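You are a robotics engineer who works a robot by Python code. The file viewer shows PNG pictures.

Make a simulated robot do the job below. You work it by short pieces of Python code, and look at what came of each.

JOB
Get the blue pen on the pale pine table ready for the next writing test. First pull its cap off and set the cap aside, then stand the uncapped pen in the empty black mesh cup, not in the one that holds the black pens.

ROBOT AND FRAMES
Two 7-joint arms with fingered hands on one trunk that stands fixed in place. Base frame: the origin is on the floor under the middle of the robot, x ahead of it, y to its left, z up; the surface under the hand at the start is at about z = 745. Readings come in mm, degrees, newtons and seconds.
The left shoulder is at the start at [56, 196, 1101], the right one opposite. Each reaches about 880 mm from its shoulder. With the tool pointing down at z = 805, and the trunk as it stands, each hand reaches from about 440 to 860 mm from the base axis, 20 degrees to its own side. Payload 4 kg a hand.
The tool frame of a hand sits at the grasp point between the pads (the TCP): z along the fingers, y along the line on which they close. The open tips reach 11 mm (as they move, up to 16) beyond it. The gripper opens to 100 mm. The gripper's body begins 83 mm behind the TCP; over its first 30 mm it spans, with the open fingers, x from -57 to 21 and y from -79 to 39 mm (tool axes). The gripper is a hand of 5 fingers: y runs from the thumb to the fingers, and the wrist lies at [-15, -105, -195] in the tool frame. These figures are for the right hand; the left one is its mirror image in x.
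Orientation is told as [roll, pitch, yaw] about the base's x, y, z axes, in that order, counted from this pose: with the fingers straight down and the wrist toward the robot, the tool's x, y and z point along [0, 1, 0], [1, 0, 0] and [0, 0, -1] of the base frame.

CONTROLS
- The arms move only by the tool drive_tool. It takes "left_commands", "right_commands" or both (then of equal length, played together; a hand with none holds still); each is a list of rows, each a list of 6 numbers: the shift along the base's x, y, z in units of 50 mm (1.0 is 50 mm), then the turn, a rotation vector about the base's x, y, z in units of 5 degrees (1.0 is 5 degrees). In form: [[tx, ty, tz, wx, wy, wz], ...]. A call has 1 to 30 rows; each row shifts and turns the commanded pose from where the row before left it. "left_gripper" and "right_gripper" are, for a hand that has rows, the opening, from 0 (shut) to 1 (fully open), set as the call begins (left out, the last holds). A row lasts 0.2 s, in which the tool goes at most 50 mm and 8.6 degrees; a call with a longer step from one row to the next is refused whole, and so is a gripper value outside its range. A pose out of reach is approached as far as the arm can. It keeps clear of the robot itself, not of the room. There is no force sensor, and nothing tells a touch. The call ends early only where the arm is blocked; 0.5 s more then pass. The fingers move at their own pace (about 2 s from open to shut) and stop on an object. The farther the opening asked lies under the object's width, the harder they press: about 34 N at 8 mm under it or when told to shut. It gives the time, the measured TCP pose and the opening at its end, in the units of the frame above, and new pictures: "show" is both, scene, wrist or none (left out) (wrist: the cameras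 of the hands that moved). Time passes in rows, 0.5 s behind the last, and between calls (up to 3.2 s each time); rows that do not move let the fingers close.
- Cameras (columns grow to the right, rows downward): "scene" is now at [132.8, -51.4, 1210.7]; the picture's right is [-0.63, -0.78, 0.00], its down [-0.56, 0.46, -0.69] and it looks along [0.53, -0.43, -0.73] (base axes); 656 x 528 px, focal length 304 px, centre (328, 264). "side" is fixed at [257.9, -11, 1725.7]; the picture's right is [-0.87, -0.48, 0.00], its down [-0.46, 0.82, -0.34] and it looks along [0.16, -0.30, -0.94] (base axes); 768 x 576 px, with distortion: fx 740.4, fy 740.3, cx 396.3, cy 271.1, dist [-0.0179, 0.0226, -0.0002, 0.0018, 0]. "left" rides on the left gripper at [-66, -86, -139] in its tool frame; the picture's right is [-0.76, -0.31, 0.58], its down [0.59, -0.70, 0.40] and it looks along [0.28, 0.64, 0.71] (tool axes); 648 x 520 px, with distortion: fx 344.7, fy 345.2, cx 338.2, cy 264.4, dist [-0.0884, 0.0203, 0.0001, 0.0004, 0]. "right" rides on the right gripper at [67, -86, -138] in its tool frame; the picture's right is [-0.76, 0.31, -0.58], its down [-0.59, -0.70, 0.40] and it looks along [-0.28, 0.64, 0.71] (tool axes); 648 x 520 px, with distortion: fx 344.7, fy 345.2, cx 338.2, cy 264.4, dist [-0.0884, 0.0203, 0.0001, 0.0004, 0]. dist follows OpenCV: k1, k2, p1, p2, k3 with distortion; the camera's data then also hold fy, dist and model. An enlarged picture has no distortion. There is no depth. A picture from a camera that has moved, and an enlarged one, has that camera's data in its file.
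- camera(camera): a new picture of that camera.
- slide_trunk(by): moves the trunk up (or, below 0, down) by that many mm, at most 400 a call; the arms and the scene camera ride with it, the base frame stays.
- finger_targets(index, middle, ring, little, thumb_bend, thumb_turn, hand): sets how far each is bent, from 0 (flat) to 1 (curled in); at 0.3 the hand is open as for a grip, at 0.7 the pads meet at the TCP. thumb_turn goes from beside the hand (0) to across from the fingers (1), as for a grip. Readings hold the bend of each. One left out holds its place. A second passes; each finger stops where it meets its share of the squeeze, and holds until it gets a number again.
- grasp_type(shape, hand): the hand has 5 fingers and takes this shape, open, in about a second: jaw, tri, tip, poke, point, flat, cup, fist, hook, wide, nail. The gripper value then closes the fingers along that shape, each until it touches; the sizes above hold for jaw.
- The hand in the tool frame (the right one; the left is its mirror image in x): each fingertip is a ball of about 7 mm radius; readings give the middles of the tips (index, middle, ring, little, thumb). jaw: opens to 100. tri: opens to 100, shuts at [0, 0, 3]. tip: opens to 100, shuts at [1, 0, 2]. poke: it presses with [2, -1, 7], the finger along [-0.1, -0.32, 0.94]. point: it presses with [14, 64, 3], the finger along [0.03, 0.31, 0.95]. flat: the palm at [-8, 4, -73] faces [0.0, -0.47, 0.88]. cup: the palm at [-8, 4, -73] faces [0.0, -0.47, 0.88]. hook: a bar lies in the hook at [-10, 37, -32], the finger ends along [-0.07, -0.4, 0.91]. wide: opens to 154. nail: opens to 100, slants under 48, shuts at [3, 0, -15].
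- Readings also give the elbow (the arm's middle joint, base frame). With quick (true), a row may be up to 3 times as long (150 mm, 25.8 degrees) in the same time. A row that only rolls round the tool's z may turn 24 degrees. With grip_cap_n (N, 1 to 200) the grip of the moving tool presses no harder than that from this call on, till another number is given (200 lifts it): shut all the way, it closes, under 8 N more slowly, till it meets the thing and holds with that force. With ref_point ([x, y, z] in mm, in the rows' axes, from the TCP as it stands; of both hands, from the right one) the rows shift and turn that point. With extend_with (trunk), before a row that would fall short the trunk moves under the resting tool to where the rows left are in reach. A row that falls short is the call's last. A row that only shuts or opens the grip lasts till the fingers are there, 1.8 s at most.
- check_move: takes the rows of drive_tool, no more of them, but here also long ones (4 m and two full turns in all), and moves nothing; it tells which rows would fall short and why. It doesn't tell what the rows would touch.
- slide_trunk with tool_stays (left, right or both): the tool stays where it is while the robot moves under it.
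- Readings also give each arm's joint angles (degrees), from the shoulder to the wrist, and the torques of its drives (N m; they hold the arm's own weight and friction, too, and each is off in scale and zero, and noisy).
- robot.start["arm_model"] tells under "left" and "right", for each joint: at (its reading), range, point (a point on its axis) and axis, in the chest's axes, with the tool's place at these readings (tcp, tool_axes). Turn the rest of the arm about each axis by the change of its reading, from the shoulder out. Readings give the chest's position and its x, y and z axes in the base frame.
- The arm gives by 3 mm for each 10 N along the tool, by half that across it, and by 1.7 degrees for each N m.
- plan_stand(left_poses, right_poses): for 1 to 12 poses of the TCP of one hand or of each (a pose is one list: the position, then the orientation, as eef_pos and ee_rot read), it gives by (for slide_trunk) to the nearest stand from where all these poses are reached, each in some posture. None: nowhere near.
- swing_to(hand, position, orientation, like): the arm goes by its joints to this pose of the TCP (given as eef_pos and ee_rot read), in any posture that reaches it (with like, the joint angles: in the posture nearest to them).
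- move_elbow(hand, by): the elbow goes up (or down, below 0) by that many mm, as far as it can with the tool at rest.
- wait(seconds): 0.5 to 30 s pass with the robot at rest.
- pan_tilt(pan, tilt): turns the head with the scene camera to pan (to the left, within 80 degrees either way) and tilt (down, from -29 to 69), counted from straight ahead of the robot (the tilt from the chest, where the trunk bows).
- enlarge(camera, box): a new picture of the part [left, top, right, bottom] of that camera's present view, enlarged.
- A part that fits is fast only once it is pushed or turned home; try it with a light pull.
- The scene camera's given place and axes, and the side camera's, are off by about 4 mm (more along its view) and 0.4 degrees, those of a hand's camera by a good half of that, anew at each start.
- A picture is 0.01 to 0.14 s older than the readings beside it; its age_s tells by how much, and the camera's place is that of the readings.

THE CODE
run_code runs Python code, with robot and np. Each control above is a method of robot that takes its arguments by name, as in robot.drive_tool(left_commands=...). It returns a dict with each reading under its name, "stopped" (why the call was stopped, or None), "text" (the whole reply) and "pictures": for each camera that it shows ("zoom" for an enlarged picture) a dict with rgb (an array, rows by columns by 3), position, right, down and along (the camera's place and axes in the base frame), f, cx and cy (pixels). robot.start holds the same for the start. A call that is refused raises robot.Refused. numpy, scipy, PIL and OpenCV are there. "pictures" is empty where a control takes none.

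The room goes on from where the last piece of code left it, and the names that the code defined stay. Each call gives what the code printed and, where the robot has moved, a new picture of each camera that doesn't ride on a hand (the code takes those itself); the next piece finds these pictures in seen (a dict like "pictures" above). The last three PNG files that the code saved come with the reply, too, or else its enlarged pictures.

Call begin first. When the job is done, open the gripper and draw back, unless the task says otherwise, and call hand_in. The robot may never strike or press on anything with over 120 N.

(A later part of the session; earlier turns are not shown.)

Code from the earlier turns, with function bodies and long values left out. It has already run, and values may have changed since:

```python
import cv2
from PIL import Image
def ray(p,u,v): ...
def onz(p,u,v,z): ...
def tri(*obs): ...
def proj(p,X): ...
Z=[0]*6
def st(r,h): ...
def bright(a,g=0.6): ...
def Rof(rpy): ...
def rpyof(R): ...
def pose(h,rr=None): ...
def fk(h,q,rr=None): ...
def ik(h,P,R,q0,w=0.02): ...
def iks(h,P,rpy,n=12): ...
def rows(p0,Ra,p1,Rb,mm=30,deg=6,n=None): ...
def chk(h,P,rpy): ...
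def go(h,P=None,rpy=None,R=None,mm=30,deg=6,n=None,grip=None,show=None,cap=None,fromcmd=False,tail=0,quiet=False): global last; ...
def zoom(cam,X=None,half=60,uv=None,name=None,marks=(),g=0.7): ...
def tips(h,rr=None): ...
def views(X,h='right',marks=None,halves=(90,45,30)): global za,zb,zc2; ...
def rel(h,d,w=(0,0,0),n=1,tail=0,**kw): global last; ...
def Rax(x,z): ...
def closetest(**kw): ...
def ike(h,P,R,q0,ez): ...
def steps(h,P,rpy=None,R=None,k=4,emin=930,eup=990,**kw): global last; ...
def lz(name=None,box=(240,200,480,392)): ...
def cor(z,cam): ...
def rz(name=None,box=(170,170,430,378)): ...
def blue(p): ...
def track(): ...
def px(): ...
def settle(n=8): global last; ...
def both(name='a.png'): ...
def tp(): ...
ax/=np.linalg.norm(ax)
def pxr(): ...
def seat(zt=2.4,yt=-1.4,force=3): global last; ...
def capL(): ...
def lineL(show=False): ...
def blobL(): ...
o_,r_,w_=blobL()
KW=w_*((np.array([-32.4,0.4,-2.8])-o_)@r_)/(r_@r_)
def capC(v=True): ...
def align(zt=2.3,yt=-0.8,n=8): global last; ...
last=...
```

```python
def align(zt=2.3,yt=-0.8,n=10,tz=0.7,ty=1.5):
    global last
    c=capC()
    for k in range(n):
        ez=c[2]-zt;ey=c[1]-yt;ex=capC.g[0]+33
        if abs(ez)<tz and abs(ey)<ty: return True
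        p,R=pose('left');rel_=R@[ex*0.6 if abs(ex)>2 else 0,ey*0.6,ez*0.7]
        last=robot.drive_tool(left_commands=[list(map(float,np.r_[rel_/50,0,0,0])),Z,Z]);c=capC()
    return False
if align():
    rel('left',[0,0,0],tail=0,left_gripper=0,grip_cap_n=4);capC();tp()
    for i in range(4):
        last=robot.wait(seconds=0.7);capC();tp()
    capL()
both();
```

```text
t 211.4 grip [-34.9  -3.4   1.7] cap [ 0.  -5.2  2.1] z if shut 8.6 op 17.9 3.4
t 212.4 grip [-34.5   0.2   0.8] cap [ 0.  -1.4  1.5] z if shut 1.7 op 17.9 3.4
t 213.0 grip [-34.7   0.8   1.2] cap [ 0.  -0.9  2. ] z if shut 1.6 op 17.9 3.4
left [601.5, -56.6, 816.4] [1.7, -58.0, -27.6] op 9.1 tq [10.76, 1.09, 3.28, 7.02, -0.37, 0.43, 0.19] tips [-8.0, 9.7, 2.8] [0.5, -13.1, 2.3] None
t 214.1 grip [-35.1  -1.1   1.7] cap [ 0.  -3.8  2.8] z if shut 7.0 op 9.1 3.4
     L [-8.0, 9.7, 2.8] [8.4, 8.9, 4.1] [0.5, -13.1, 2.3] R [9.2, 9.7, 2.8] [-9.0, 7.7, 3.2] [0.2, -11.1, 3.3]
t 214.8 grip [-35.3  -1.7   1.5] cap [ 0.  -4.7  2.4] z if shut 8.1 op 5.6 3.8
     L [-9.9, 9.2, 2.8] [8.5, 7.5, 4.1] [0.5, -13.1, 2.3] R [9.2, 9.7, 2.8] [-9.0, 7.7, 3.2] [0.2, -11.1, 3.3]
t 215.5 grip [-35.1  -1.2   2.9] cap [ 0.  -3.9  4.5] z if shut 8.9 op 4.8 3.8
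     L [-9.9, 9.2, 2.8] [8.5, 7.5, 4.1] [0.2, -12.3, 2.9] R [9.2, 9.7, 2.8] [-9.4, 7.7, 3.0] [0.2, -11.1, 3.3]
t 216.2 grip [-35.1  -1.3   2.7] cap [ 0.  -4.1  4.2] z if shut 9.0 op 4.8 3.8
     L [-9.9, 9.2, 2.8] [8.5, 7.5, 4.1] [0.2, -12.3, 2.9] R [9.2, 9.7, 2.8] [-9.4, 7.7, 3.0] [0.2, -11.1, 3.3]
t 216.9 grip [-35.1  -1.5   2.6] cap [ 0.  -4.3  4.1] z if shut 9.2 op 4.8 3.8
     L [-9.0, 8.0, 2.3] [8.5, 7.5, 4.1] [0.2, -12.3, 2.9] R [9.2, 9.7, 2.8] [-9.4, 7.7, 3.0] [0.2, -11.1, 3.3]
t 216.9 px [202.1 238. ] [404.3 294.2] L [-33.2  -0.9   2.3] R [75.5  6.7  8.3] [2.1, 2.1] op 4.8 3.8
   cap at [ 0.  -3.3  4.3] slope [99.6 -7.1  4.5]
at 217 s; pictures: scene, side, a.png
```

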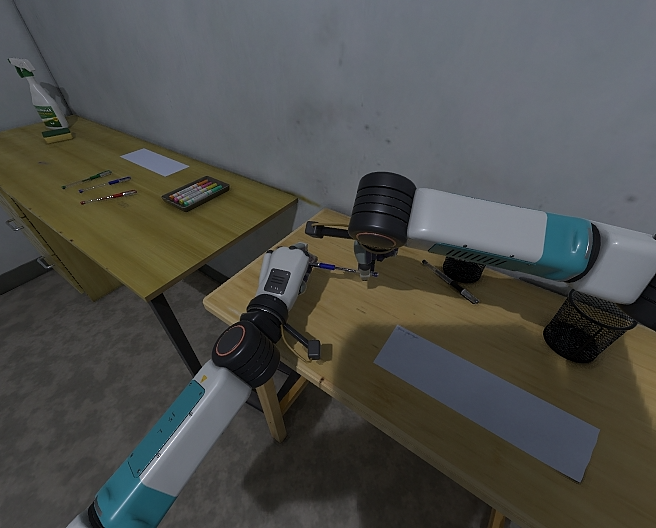

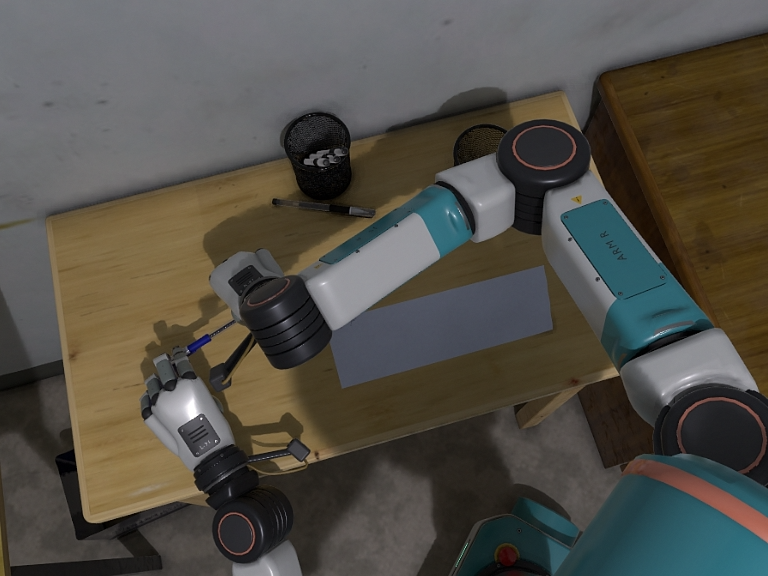

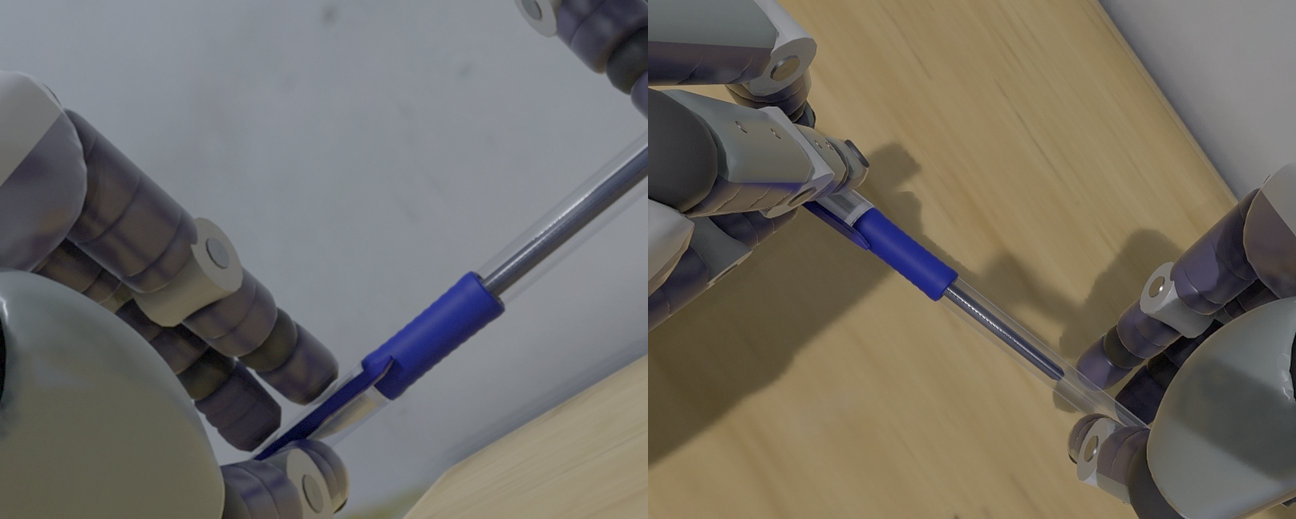

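```python
p,R=pose('left');TL=tips('left');M=[TL[0],TL[1],TL[4]]
X=p+R@[-5,0,3]
za=zoom('right',X,half=60,name='a.png',marks=M,g=0.6)
zb=zoom('left',X,half=56,name='b.png',marks=M,g=0.5)
zs=zoom('side',X,half=64,name='s.png',g=0.6,marks=M)
print([proj(zs,t) for t in M],[proj(za,t) for t in M],[proj(zb,t) for t in M],za['f'],zb['f'],zs['f'])
```

```text
[array([384.8, 255.4]), array([309.8, 298.6]), array([392.1, 338.3])] [array([417.2, 237. ]), array([258. ,  99.8]), array([212. , 327.2])] [array([323.5, 161.4]), array([190.2, 275.2]), array([325.2, 411.7])] 1695.1 1966.1 4403.9
at 217 s; pictures: a.png, b.png, s.png
```

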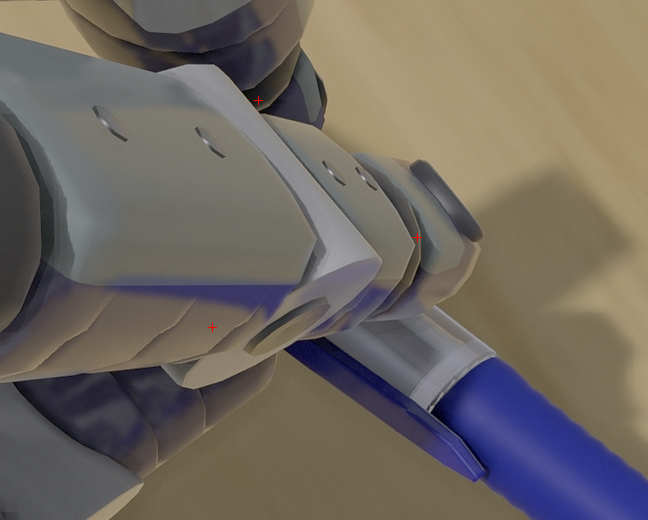

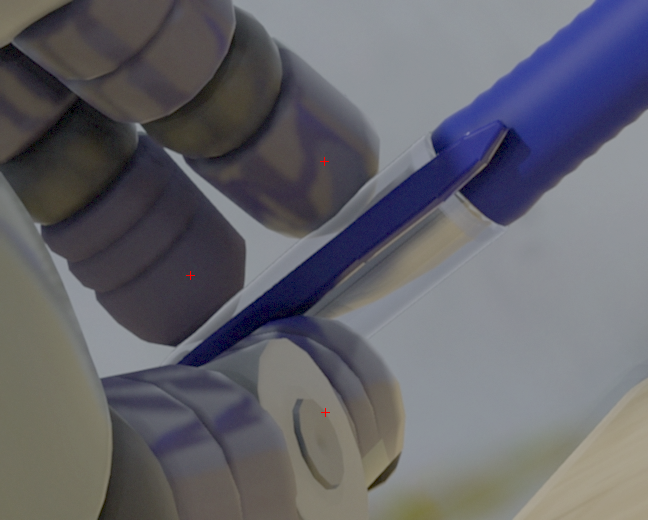

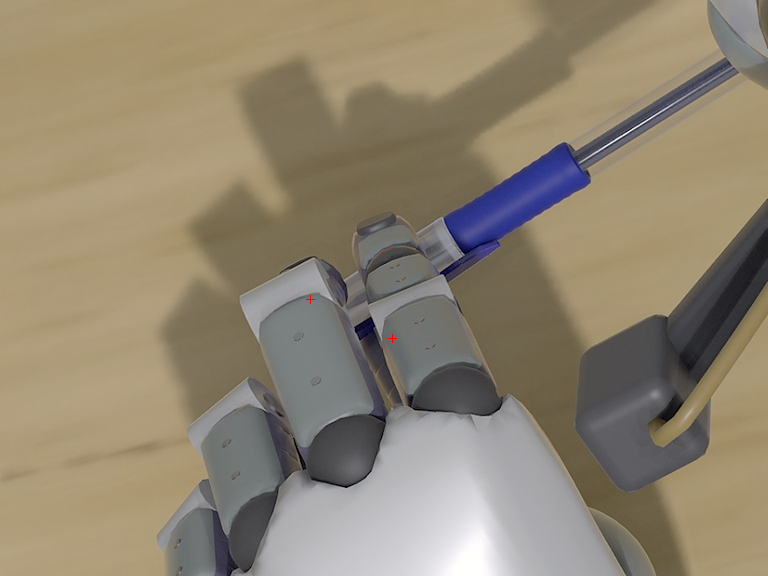

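```python
KW*=1+3.8/165
capC()
def trial(zt=2.9,yt=-1.2,force=10):
    global last
    last=robot.drive_tool(left_commands=[Z],left_gripper=0.17);last=robot.wait(seconds=1.0)
    if align(zt,yt,n=12,tz=0.7,ty=1.0):
        rel('left',[0,0,0],tail=0,left_gripper=0,grip_cap_n=force);capC();tp()
        for i in range(3):
            last=robot.wait(seconds=0.7);c=capC();tp()
        t=np.array(last['left_fingertips']);print('seat dz',c[2]-(t[0,2]+t[1,2]+2*t[4,2])/4,'tips apart',(t[0,1]+t[1,1])/2-t[4,1])
        return c
c=trial()
p,R=pose('left');TL=tips('left');M=[TL[0],TL[1],TL[4]];X=p+R@[-5,0,3]
zb=zoom('left',X,half=56,name='b.png',marks=M,g=0.5)
zs=zoom('side',X,half=64,name='s.png',g=0.6,marks=M)
```

```text
t 216.9 grip [-34.4   0.3   5.7] cap [ 0.  -1.6  8.5] z if shut 9.1 op 4.8 3.8
t 219.4 grip [-34.    2.9   5.4] cap [0.  2.1 8.1] z if shut 2.7 op 16.9 3.8
t 220.1 grip [-34.8  -0.3   1.3] cap [ 0.  -1.6  3.2] z if shut 3.7 op 16.9 3.8
left [604.7, -57.6, 816.8] [1.6, -58.1, -27.6] op 6.9 tq [10.26, 0.78, 3.44, 6.48, -0.37, 0.52, 0.17] tips [-8.7, 10.8, 2.9] [-0.1, -10.8, 2.9] None
t 221.2 grip [-34.7  -0.1   0.6] cap [ 0.  -1.3  2.2] z if shut 2.4 op 6.9 3.8
     L [-8.7, 10.8, 2.9] [9.0, 10.7, 4.6] [-0.1, -10.8, 2.9] R [9.2, 9.7, 2.8] [-9.3, 7.4, 3.8] [0.2, -11.1, 3.3]
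t 221.9 grip [-34.7  -0.3  -0.2] cap [ 0.  -1.6  1.1] z if shut 1.6 op 4.8 3.8
     L [-8.5, 9.4, 2.6] [8.4, 9.0, 4.9] [-0.1, -10.8, 2.9] R [9.2, 9.7, 2.8] [-9.3, 7.4, 3.8] [0.2, -11.1, 3.3]
t 222.6 grip [-34.7  -0.3   0.2] cap [ 0.  -1.6  1.7] z if shut 2.3 op 4.6 2.7
     L [-8.5, 9.4, 2.6] [8.2, 9.1, 4.3] [-0.1, -10.8, 2.9] R [7.7, 8.7, 2.3] [-9.3, 7.4, 3.8] [-0.5, -11.4, 4.0]
t 223.3 grip [-34.6  -0.4   0.1] cap [ 0.  -1.8  1.6] z if shut 2.6 op 4.6 2.4
     L [-8.5, 9.4, 2.6] [8.4, 7.7, 4.1] [-0.1, -10.8, 2.9] R [7.7, 8.7, 2.3] [-9.3, 7.4, 3.8] [-0.5, -11.4, 4.0]
seat dz -1.5646056971153006 tips apart 19.35
at 223 s; pictures: scene, side, b.png, s.png
```

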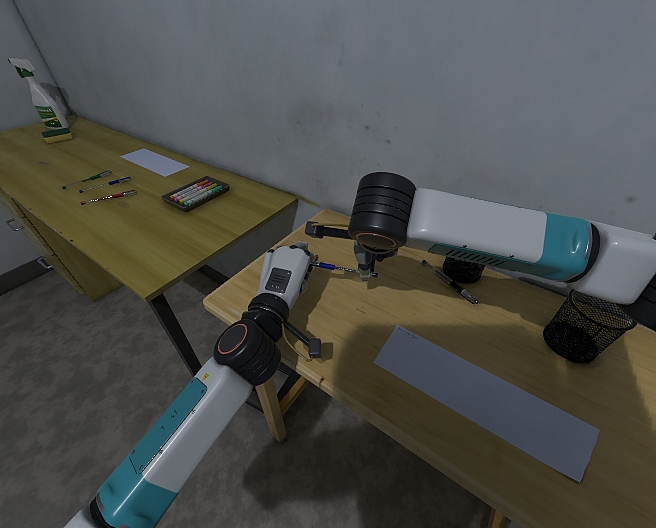

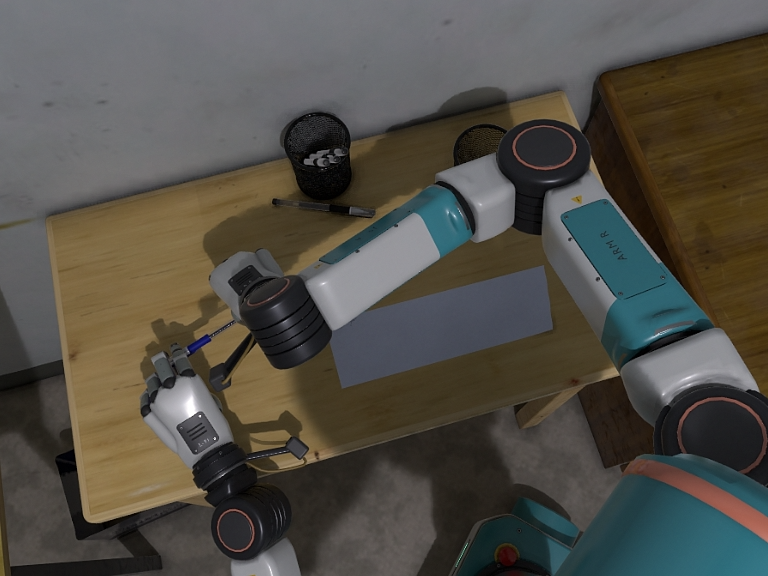

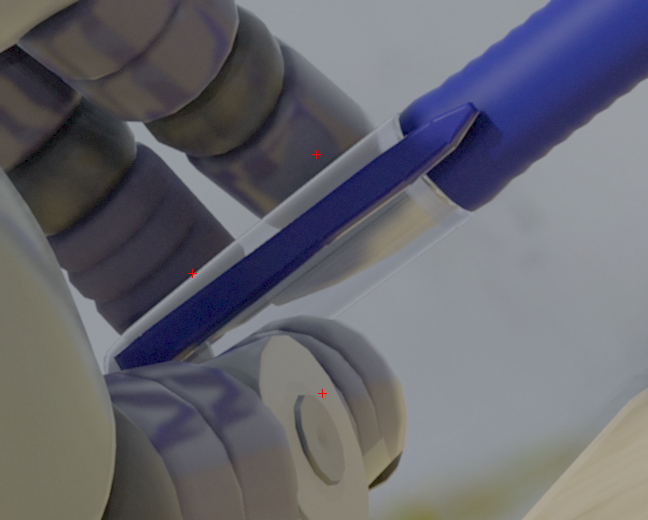

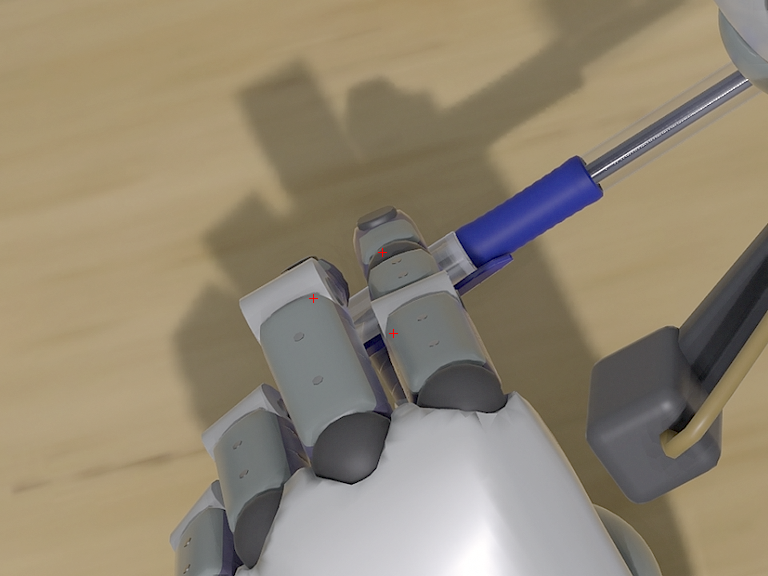

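```python
zt=4.3
for k in range(4):
    print('--- trial',zt)
    c=trial(zt=zt,yt=-1.5,force=10)
    if c is None: continue
    if 2.7<=c[2]<=5.2: print('good');break
    zt+=0.5 if c[2]<2.7 else -0.5
p,R=pose('left');TL=tips('left');M=[TL[0],TL[1],TL[4]];X=p+R@[-5,0,3]
zb=zoom('left',X,half=56,name='b.png',marks=M,g=0.5)
zs=zoom('side',X,half=64,name='s.png',g=0.6,marks=M)
i2=rz('a.png',box=(70,100,430,388))
```

```text
--- trial 4.3
t 225.8 grip [-34.6  -0.8  -3.3] cap [ 0.  -2.4 -3.5] z if shut -1.6 op 16.8 2.0
t 226.5 grip [-33.8   1.6   3.1] cap [0.  0.9 3.8] z if shut 0.3 op 16.8 2.1
t 227.2 grip [-34.7  -1.    5. ] cap [ 0.  -2.2  5.8] z if shut 7.6 op 16.8 2.1
t 227.9 grip [-35.1  -1.1   4.7] cap [ 0.  -2.5  5.7] z if shut 7.9 op 16.8 2.1
t 228.7 grip [-31.2   1.    3.8] cap [-0.   0.2  5. ] z if shut 2.8 op 16.8 2.1
t 229.4 grip [-32.5  -0.8   0.6] cap [ 0.  -1.9  1.1] z if shut 2.2 op 16.8 2.1
t 230.1 grip [-32.7  -0.6   5.5] cap [ 0.  -2.   6.5] z if shut 7.7 op 16.8 2.1
t 230.8 grip [-31.3   2.    5.3] cap [-0.   1.4  6.4] z if shut 2.2 op 16.8 2.1
t 231.5 grip [-32.4   0.    2.6] cap [ 0.  -0.4  4.3] z if shut 2.9 op 16.8 2.7
t 232.2 grip [-32.4  -0.1   3.4] cap [ 0.  -0.3  5.6] z if shut 4.1 op 16.8 3.1
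t 232.9 grip [-33.3  -2.5   2.8] cap [ 0.  -3.   4.9] z if shut 7.9 op 16.8 3.1
t 233.7 grip [-32.5  -1.3   3.6] cap [ 0.  -2.3  5.7] z if shut 7.4 op 16.8 3.1
t 234.4 grip [-31.1  -0.3   1.4] cap [-0.  -0.9  2.8] z if shut 2.3 op 16.8 2.7
--- trial 4.3
t 235.7 grip [-31.2   0.1   1.8] cap [-0.  -0.3  3.3] z if shut 1.9 op 16.8 2.7
t 236.4 grip [-32.7  -0.   -0.2] cap [ 0.  -0.3  1.1] z if shut -0.3 op 16.8 2.7
t 237.1 grip [-33.9  -2.1   1.6] cap [ 0.  -3.2  2.7] z if shut 5.9 op 16.8 2.7
t 237.8 grip [-31.5  -1.5   5.5] cap [ 0.  -2.2  7.1] z if shut 8.8 op 16.8 2.7
t 238.5 grip [-32.9  -0.6   2. ] cap [ 0.  -1.3  3.4] z if shut 3.5 op 16.8 2.7
t 239.3 grip [-35.2  -2.5   2. ] cap [ 0.  -3.7  3.2] z if shut 7.4 op 16.8 2.7
t 240.0 grip [-32.7   0.    3.5] cap [ 0.  -0.7  5.1] z if shut 4.4 op 16.8 2.7
t 240.7 grip [-32.7   0.    3.5] cap [ 0.  -0.7  5.1] z if shut 4.3 op 16.8 2.7
t 241.4 grip [-31.3  -1.7   3.5] cap [ 0.  -2.5  4.8] z if shut 6.9 op 16.8 2.7
left [601.5, -60.4, 820.8] [1.6, -58.1, -27.6] op 7.7 tq [10.97, 0.6, 3.51, 6.93, -0.39, 0.4, 0.21] tips [-9.0, 10.5, 3.5] [-0.2, -11.3, 2.1] None
t 242.7 grip [-31.4  -1.    2.7] cap [ 0.  -1.5  3.6] z if shut 4.0 op 7.7 2.9
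     L [-9.0, 10.5, 3.5] [7.5, 8.7, 2.8] [-0.2, -11.3, 2.1] R [8.4, 9.6, 3.3] [-7.3, 7.6, 4.3] [-0.1, -9.9, 2.8]
t 243.4 grip [-31.2  -0.9   2.8] cap [-0.  -1.3  3.8] z if shut 3.9 op 7.4 2.9
     L [-9.0, 10.5, 3.5] [7.6, 8.4, 4.2] [-0.2, -11.3, 2.1] R [8.4, 9.6, 3.3] [-7.3, 7.6, 4.3] [-0.1, -9.9, 2.8]
t 244.1 grip [-31.3  -1.    2.8] cap [ 0.  -1.5  3.7] z if shut 4.1 op 7.3 2.9
     L [-9.0, 10.5, 3.5] [7.6, 8.4, 4.2] [-0.2, -11.3, 2.1] R [8.4, 9.6, 3.3] [-7.3, 7.6, 4.3] [-0.1, -9.9, 2.8]
t 244.8 grip [-31.3  -0.9   2.7] cap [ 0.  -1.3  3.7] z if shut 3.9 op 7.3 3.2
     L [-9.0, 10.5, 3.5] [7.6, 8.4, 4.2] [-0.2, -11.3, 2.1] R [8.4, 9.6, 3.3] [-8.6, 7.6, 4.2] [-0.1, -9.9, 2.8]
seat dz 0.7474609618202916 tips apart 20.75
good
at 245 s; pictures: scene, side, b.png, s.png, a.png
```

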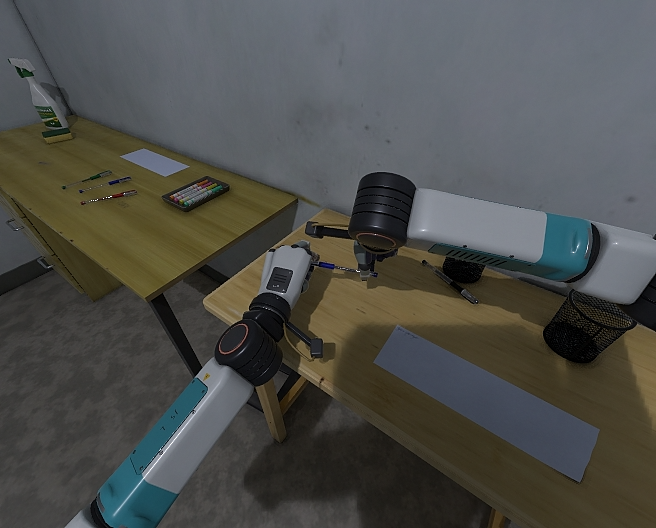

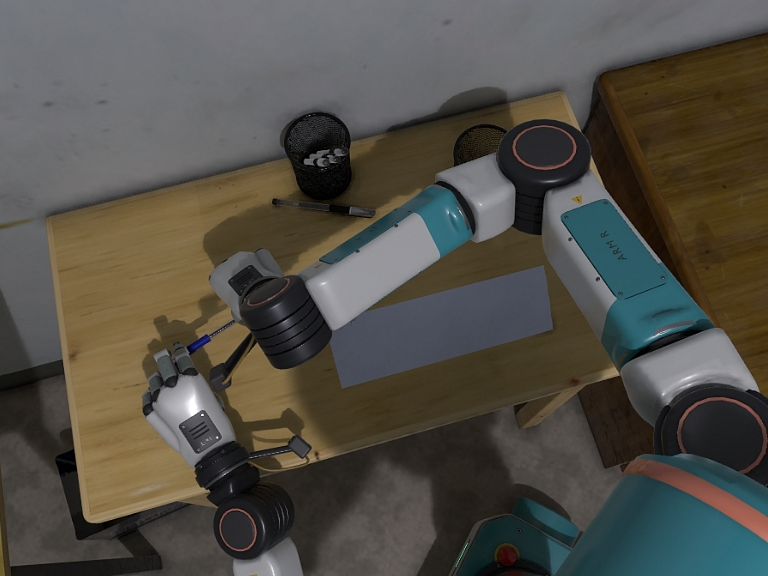

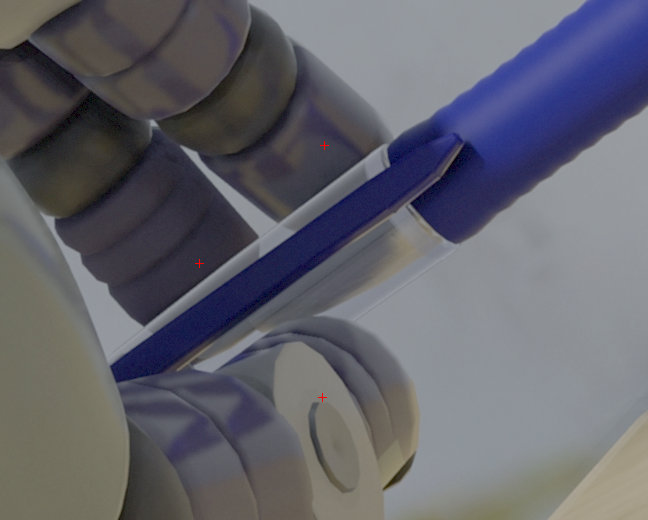

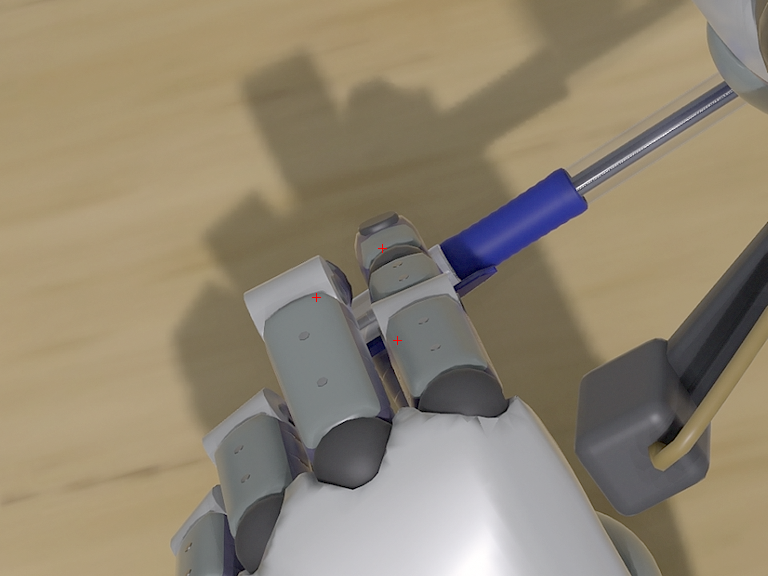

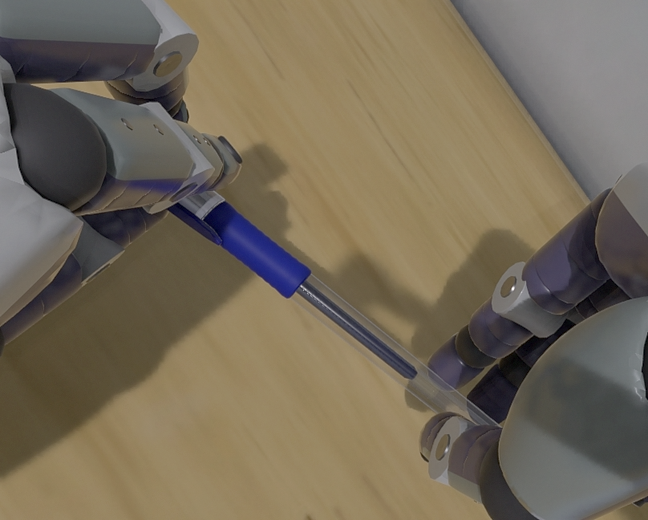

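```python
rel('left',[0,0,0],tail=1,left_gripper=0,grip_cap_n=24);c=capC();tp()
last=robot.wait(seconds=1.0);c=capC();tp()
if 1<c[2]<6:
    rel('right',[0,0,0],tail=1,right_gripper=0,grip_cap_n=20);c=capC();tp();print(pxr())
    last=robot.wait(seconds=1.0);c=capC();tp();print(pxr())
both();
```

```text
left [601.6, -60.6, 820.6] [1.6, -58.1, -27.6] op 4.9 tq [11.18, 1.25, 3.5, 7.13, -0.4, 0.27, 0.21] tips [-2.6, 8.2, 2.2] [0.0, 0.7, -2.5] None
t 245.7 grip [-33.4   1.2 -11.7] cap [  0.    1.8 -17. ] z if shut -21.4 op 4.9 7.8
     L [-2.6, 8.2, 2.2] [9.8, -1.7, -0.5] [0.0, 0.7, -2.5] R [8.5, 9.4, 2.0] [-9.0, 9.8, 4.3] [-0.9, -10.6, 2.9]
t 246.7 grip [-33.9   3.3 -12.8] cap [  0.    4.7 -18.8] z if shut -27.6 op 1.4 8.0
     L [-5.7, 9.6, 2.9] [10.6, -4.1, -0.1] [-0.1, 5.1, -2.2] R [8.5, 9.4, 2.0] [-8.9, 9.9, 4.2] [-0.9, -10.6, 2.9]
at 247 s; pictures: scene, side, a.png
```

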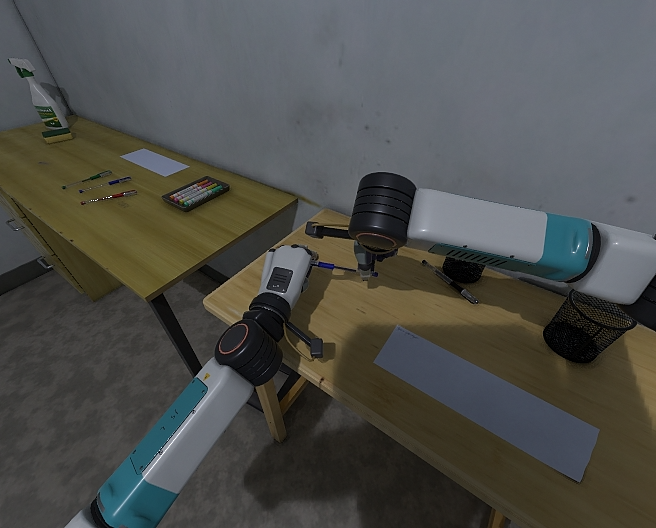

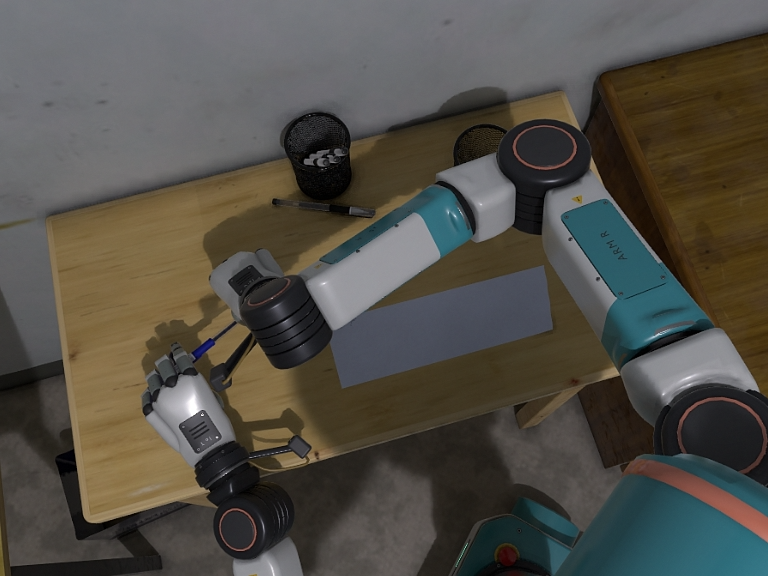

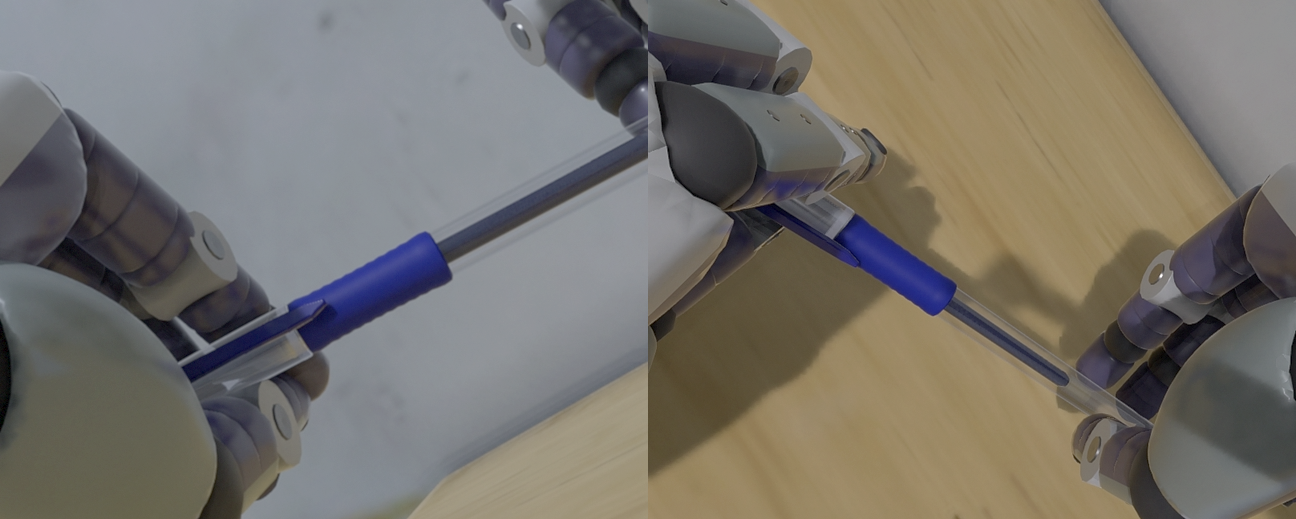

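```python
rel('left',[0,0,0],tail=1,left_gripper=0.18,grip_cap_n=8);tp()
last=robot.wait(seconds=1.5);c=capC();tp();print(pxr())
both();
pr,Rr=pose('right');T=tips('right');M=[T[0],T[1],T[4]]
zb=zoom('left',pr+Rr@[5,0,0],half=56,name='b.png',marks=M,g=0.6)
za=zoom('right',pr+Rr@[5,0,0],half=56,name='c.png',marks=M,g=0.6)
```

```text
left [601.4, -60.5, 820.7] [1.6, -58.1, -27.6] op 17.7 tq [10.9, 0.62, 3.55, 6.31, -0.47, 0.36, 0.16] tips [-8.9, 16.1, 4.4] [0.0, -16.9, 2.9] None
     L [-8.9, 16.1, 4.4] [8.8, 15.8, 4.1] [0.0, -16.9, 2.9] R [9.0, 10.7, 3.2] [-7.6, 7.1, 3.3] [2.4, -9.5, 3.0]
t 250.1 grip [-30.5   4.2  10.7] cap [ 0.   5.8 14.8] z if shut 3.4 op 17.2 7.3
     L [-8.9, 16.1, 4.4] [8.8, 15.8, 4.1] [0.0, -16.9, 2.9] R [9.0, 10.7, 3.2] [-7.6, 7.1, 3.3] [2.4, -9.5, 3.0]
[213.2 223.5]
at 250 s; pictures: scene, side, a.png, b.png, c.png
```

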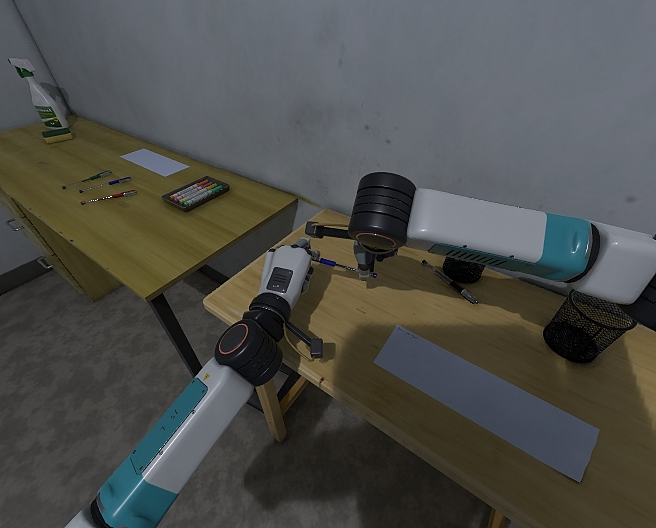

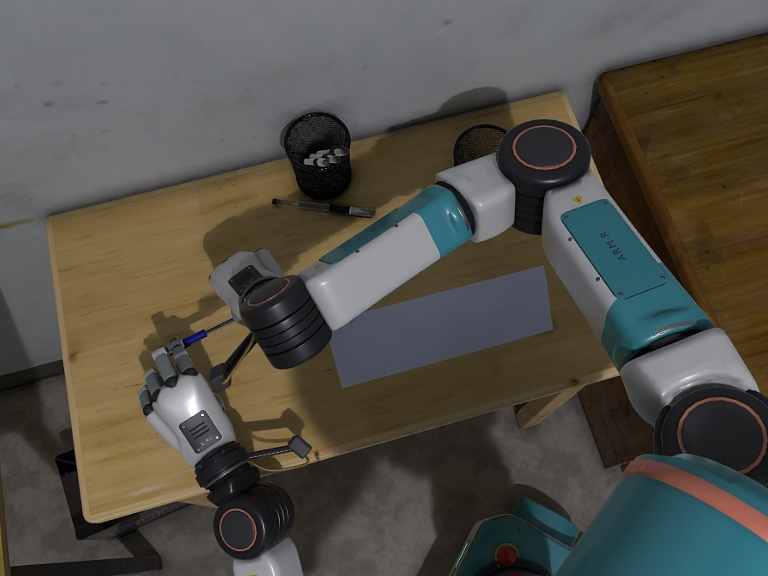

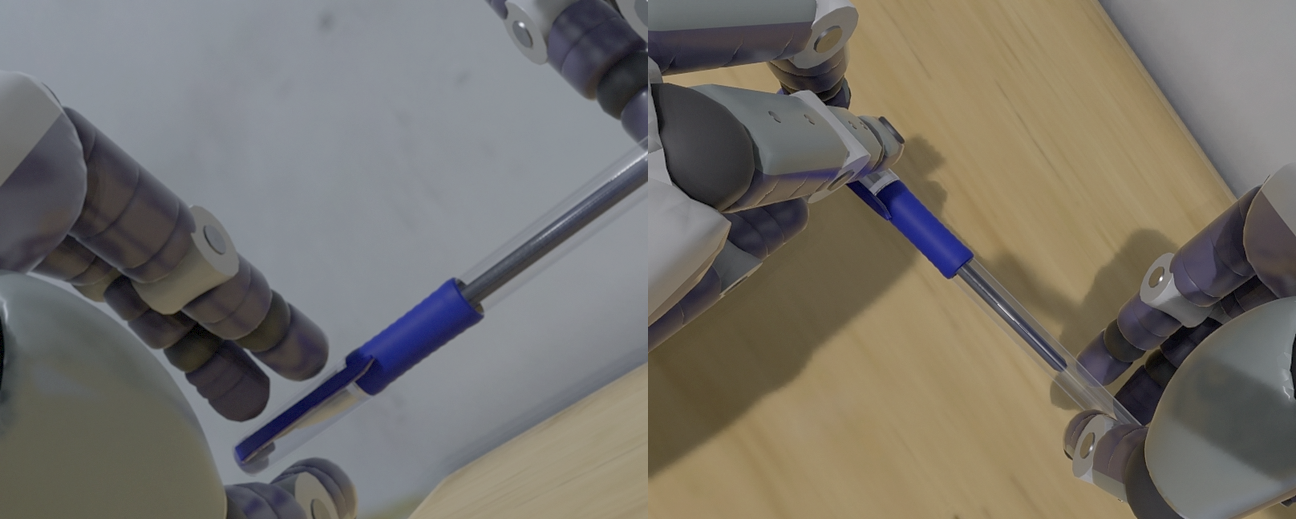

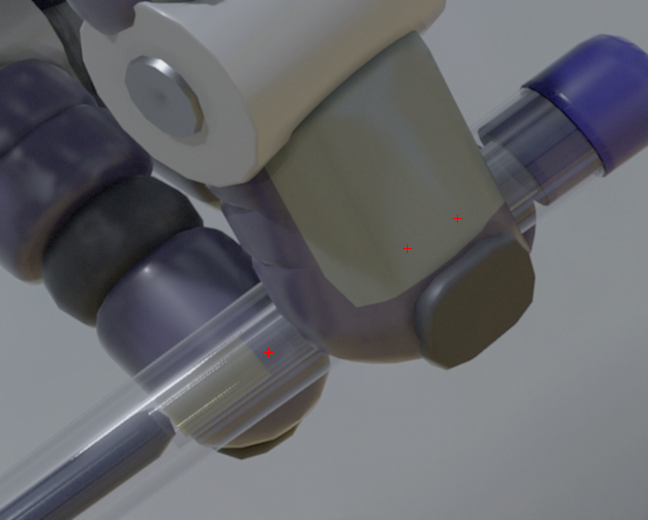

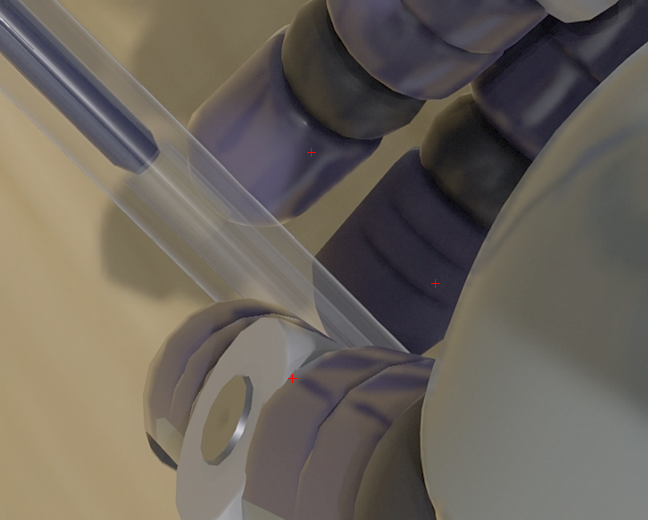

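```python
rel('right',[0,0,0],tail=1,right_gripper=0,grip_cap_n=12)
for i in range(4):
    last=robot.wait(seconds=1.0);c=capC();tp();print(pxr())
both();
```

```text
right [555.5, -157.0, 822.0] [0.2, 0.3, -21.5] op 3.8 tq [13.73, 2.37, 5.64, 2.18, -0.56, 0.14, 0.09] tips [9.5, 9.7, 3.2] [0.6, -9.5, 3.4] None
t 251.7 grip [-31.1   0.9   5.1] cap [0.  1.2 6.9] z if shut 3.1 op 17.2 3.9
     L [-8.9, 16.1, 4.4] [8.8, 15.8, 4.1] [0.0, -16.9, 2.9] R [9.5, 9.7, 3.2] [-8.2, 8.0, 3.7] [0.6, -9.5, 3.4]
[206.8 231.9]
t 252.7 grip [-31.1   0.9   5.3] cap [0.  1.3 7.3] z if shut 3.3 op 17.2 3.9
     L [-8.9, 16.1, 4.4] [8.8, 15.8, 4.1] [0.0, -16.9, 2.9] R [9.5, 9.7, 3.2] [-8.2, 8.0, 3.7] [0.6, -9.5, 3.4]
[206.3 231.6]
t 253.7 grip [-31.    0.9   5.3] cap [0.  1.2 7.3] z if shut 3.3 op 17.2 3.9
     L [-8.9, 16.1, 4.4] [8.8, 15.8, 4.1] [0.0, -16.9, 2.9] R [9.5, 9.7, 3.2] [-8.2, 8.0, 3.7] [0.6, -9.5, 3.4]
[206.6 231.8]
t 254.7 grip [-31.    0.9   5.2] cap [0.  1.3 7.2] z if shut 3.2 op 17.2 2.9
     L [-8.9, 16.1, 4.4] [8.8, 15.8, 4.1] [0.0, -16.9, 2.9] R [9.5, 9.7, 3.2] [-8.2, 8.0, 3.7] [0.6, -9.5, 3.4]
[206.9 232.4]
at 255 s; pictures: scene, side, a.png
```

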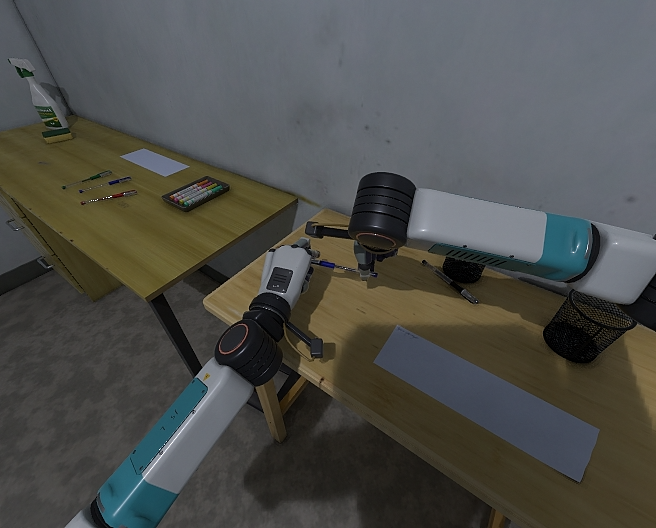

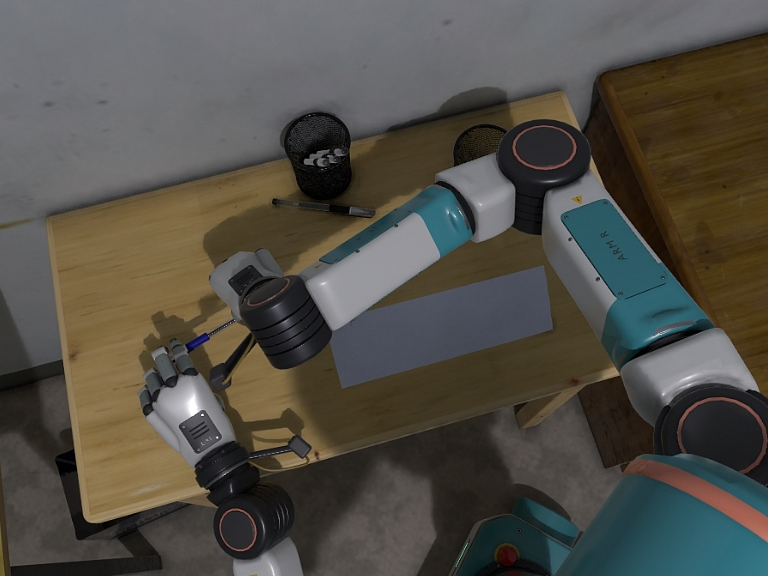

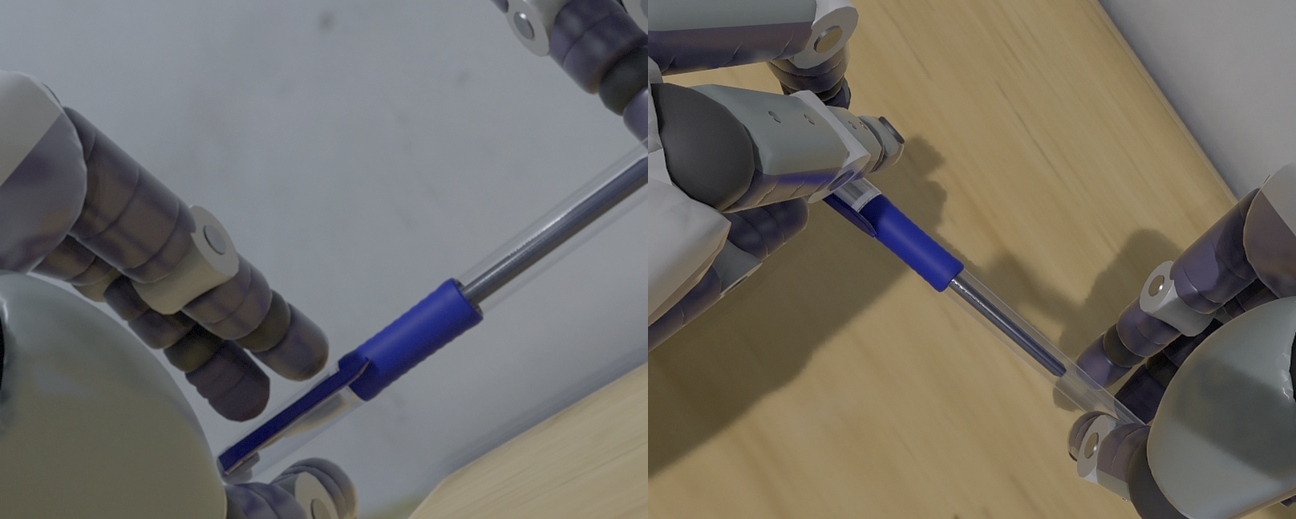

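```python
zt=5.6
for k in range(5):
    print('--- trial',zt)
    c=trial(zt=zt,yt=-1.3,force=12)
    if c is None: continue
    if 4.2<=c[2]<=6.6: print('good');break
    zt+=0.4 if c[2]<4.2 else -0.4
def close_views():
    p,R=pose('left');TL=tips('left');M=[TL[0],TL[1],TL[4]];X=p+R@[-5,0,3]
    zoom('left',X,half=56,name='b.png',marks=M,g=0.5)
    zoom('side',X,half=64,name='s.png',g=0.6,marks=M)
    rz('a.png',box=(70,100,430,388))
close_views()
```

```text
--- trial 5.6
t 256.1 grip [-31.    0.8   5.1] cap [-0.   1.1  7. ] z if shut 3.3 op 17.2 2.9
t 256.8 grip [-33.9   1.5   4.3] cap [0.  2.3 6.8] z if shut 1.1 op 17.2 2.9
t 257.5 grip [-32.6  -2.1   1.9] cap [ 0.  -1.9  3.6] z if shut 4.7 op 17.2 2.9
t 258.2 grip [-33.6  -1.8   2.6] cap [ 0.  -1.2  4.9] z if shut 5.0 op 17.2 2.9
left [606.6, -59.9, 822.1] [1.6, -58.1, -27.6] op 7.0 tq [10.14, 0.38, 3.58, 6.42, -0.47, 0.35, 0.15] tips [-7.8, 9.1, 3.2] [0.2, -12.1, 3.1] None
t 259.5 grip [-33.3  -1.1   3.2] cap [ 0.  -0.2  5.7] z if shut 4.0 op 7.0 2.9
     L [-7.8, 9.1, 3.2] [7.7, 10.7, 4.3] [0.2, -12.1, 3.1] R [9.5, 9.7, 3.2] [-8.2, 8.0, 3.7] [0.6, -9.5, 3.4]
t 260.2 grip [-33.6  -1.3   3. ] cap [ 0.  -0.4  5.4] z if shut 4.2 op 6.7 2.9
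     L [-7.8, 9.1, 3.2] [7.7, 10.7, 4.3] [-0.3, -12.4, 3.4] R [9.5, 9.7, 3.2] [-8.2, 8.0, 3.7] [0.6, -9.5, 3.4]
t 260.9 grip [-33.5  -1.1   3.4] cap [ 0.  -0.2  6. ] z if shut 4.4 op 6.7 2.9
     L [-7.8, 9.1, 3.2] [7.8, 8.6, 4.2] [-0.3, -12.4, 3.4] R [9.5, 9.7, 3.2] [-8.2, 8.0, 3.7] [0.6, -9.5, 3.4]
t 261.6 grip [-33.5  -1.3   3. ] cap [ 0.  -0.4  5.4] z if shut 4.2 op 6.7 2.9
     L [-7.8, 9.1, 3.2] [7.8, 8.6, 4.2] [-0.3, -12.4, 3.4] R [9.5, 9.7, 3.2] [-8.2, 8.0, 3.7] [0.6, -9.5, 3.4]
seat dz 1.8715005178792241 tips apart 21.25
good
at 262 s; pictures: scene, side, b.png, s.png, a.png
```

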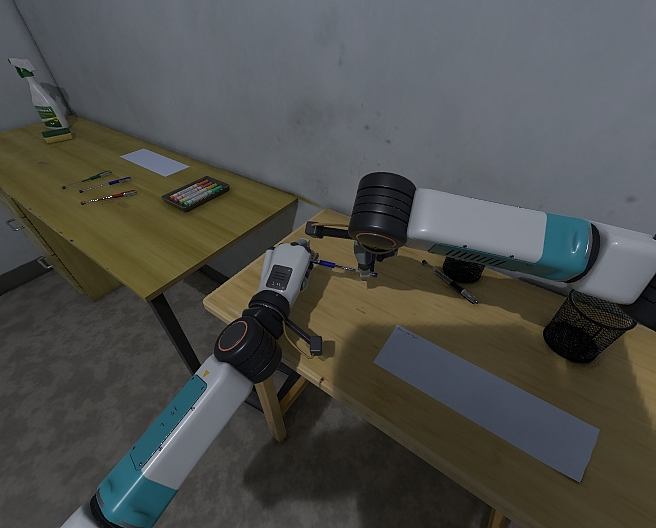

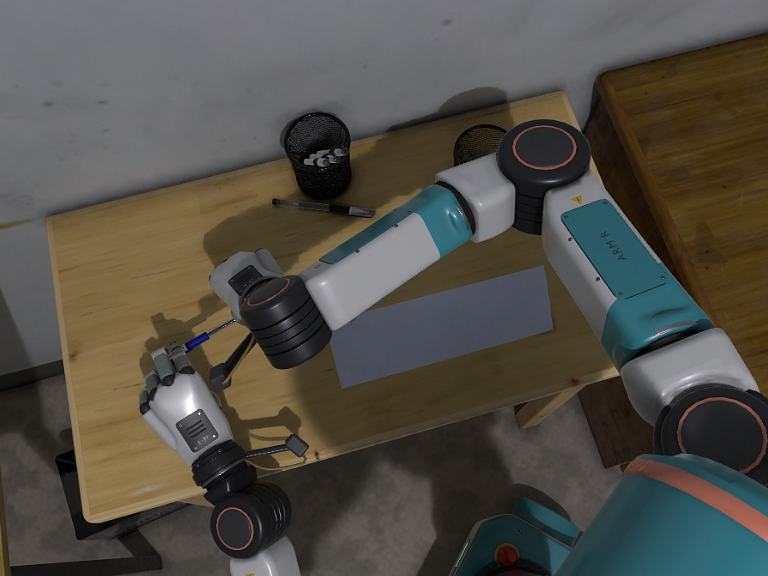

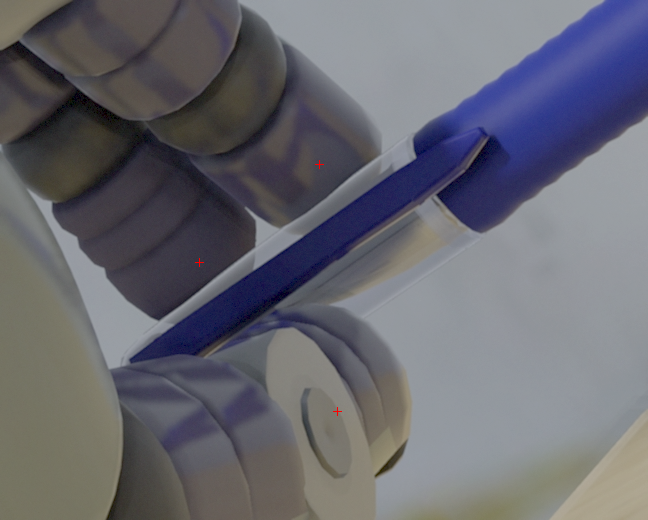

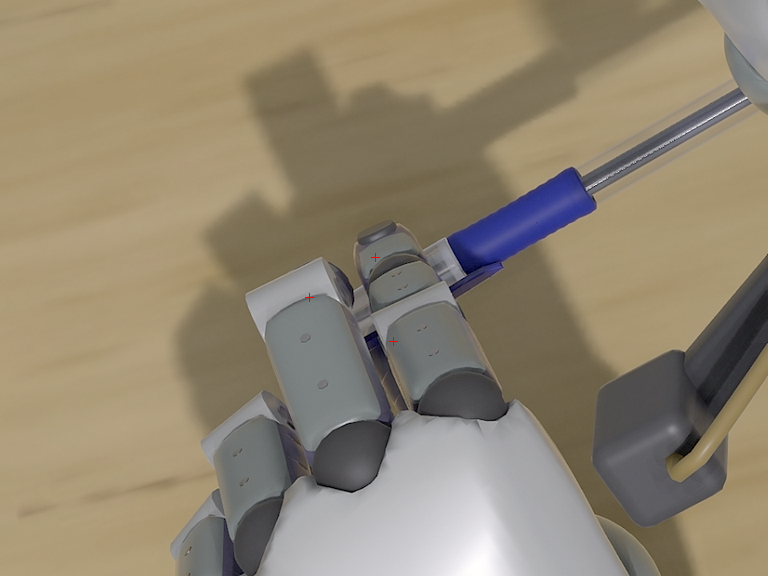

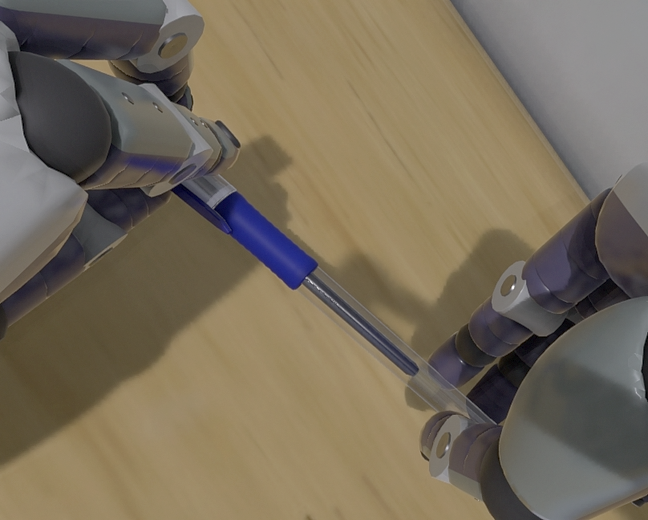

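```python
rel('left',[0,0,0],tail=1,left_gripper=0,grip_cap_n=16);c=capC();tp()
rel('right',[0,0,0],tail=2,right_gripper=0,grip_cap_n=15);c=capC();tp()
ims=[both(None)]
if 3<c[2]<8:
    p,R=pose('left');pr,Rr=pose('right')
    ax=(p+R@[0,-1,5])-(pr+Rr@[0,-1,3]);ax/=np.linalg.norm(ax);print(ax*100)
    u0=px();v0=pxr()
    for k in range(9):
        rel('left',ax*2.0,tail=0);capC();tp();u=px();v=pxr();print('     Rtq',last['right_joint torques'],u-u0,v-v0)
        ims.append(both(None))
        if np.linalg.norm(u-u0)>8 or np.linalg.norm(v-v0)>9: break
Image.fromarray(np.vstack(ims[-2:])).save('a.png')
```

```text
left [606.6, -59.9, 821.9] [1.6, -58.0, -27.7] op 4.8 tq [11.72, 1.3, 3.28, 6.92, -0.36, 0.25, 0.06] tips [-9.1, 7.6, 1.4] [-0.1, -10.3, 2.4] None
t 262.2 grip [-33.4  -1.5   3.3] cap [ 0.  -0.8  5.9] z if shut 5.2 op 4.8 2.9
     L [-9.1, 7.6, 1.4] [9.7, 8.7, 2.7] [-0.1, -10.3, 2.4] R [9.5, 9.7, 3.2] [-8.2, 8.0, 3.7] [0.6, -9.5, 3.4]
right [555.5, -157.2, 821.9] [0.2, 0.1, -21.6] op 5.7 tq [14.21, 1.71, 5.82, 2.14, -0.48, 0.15, 0.04] tips [9.4, 10.7, 3.2] [1.1, -9.3, 3.3] None
t 263.3 grip [-33.7  -0.9  10.3] cap [ 0.   0.1 15.8] z if shut 13.6 op 0.0 5.7
     L [-8.3, 5.3, 1.2] [9.3, 4.7, 3.1] [0.3, -4.6, 1.3] R [9.4, 10.7, 3.2] [-8.6, 6.7, 3.3] [1.1, -9.3, 3.3]
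at 263 s; pictures: scene, side, a.png
```

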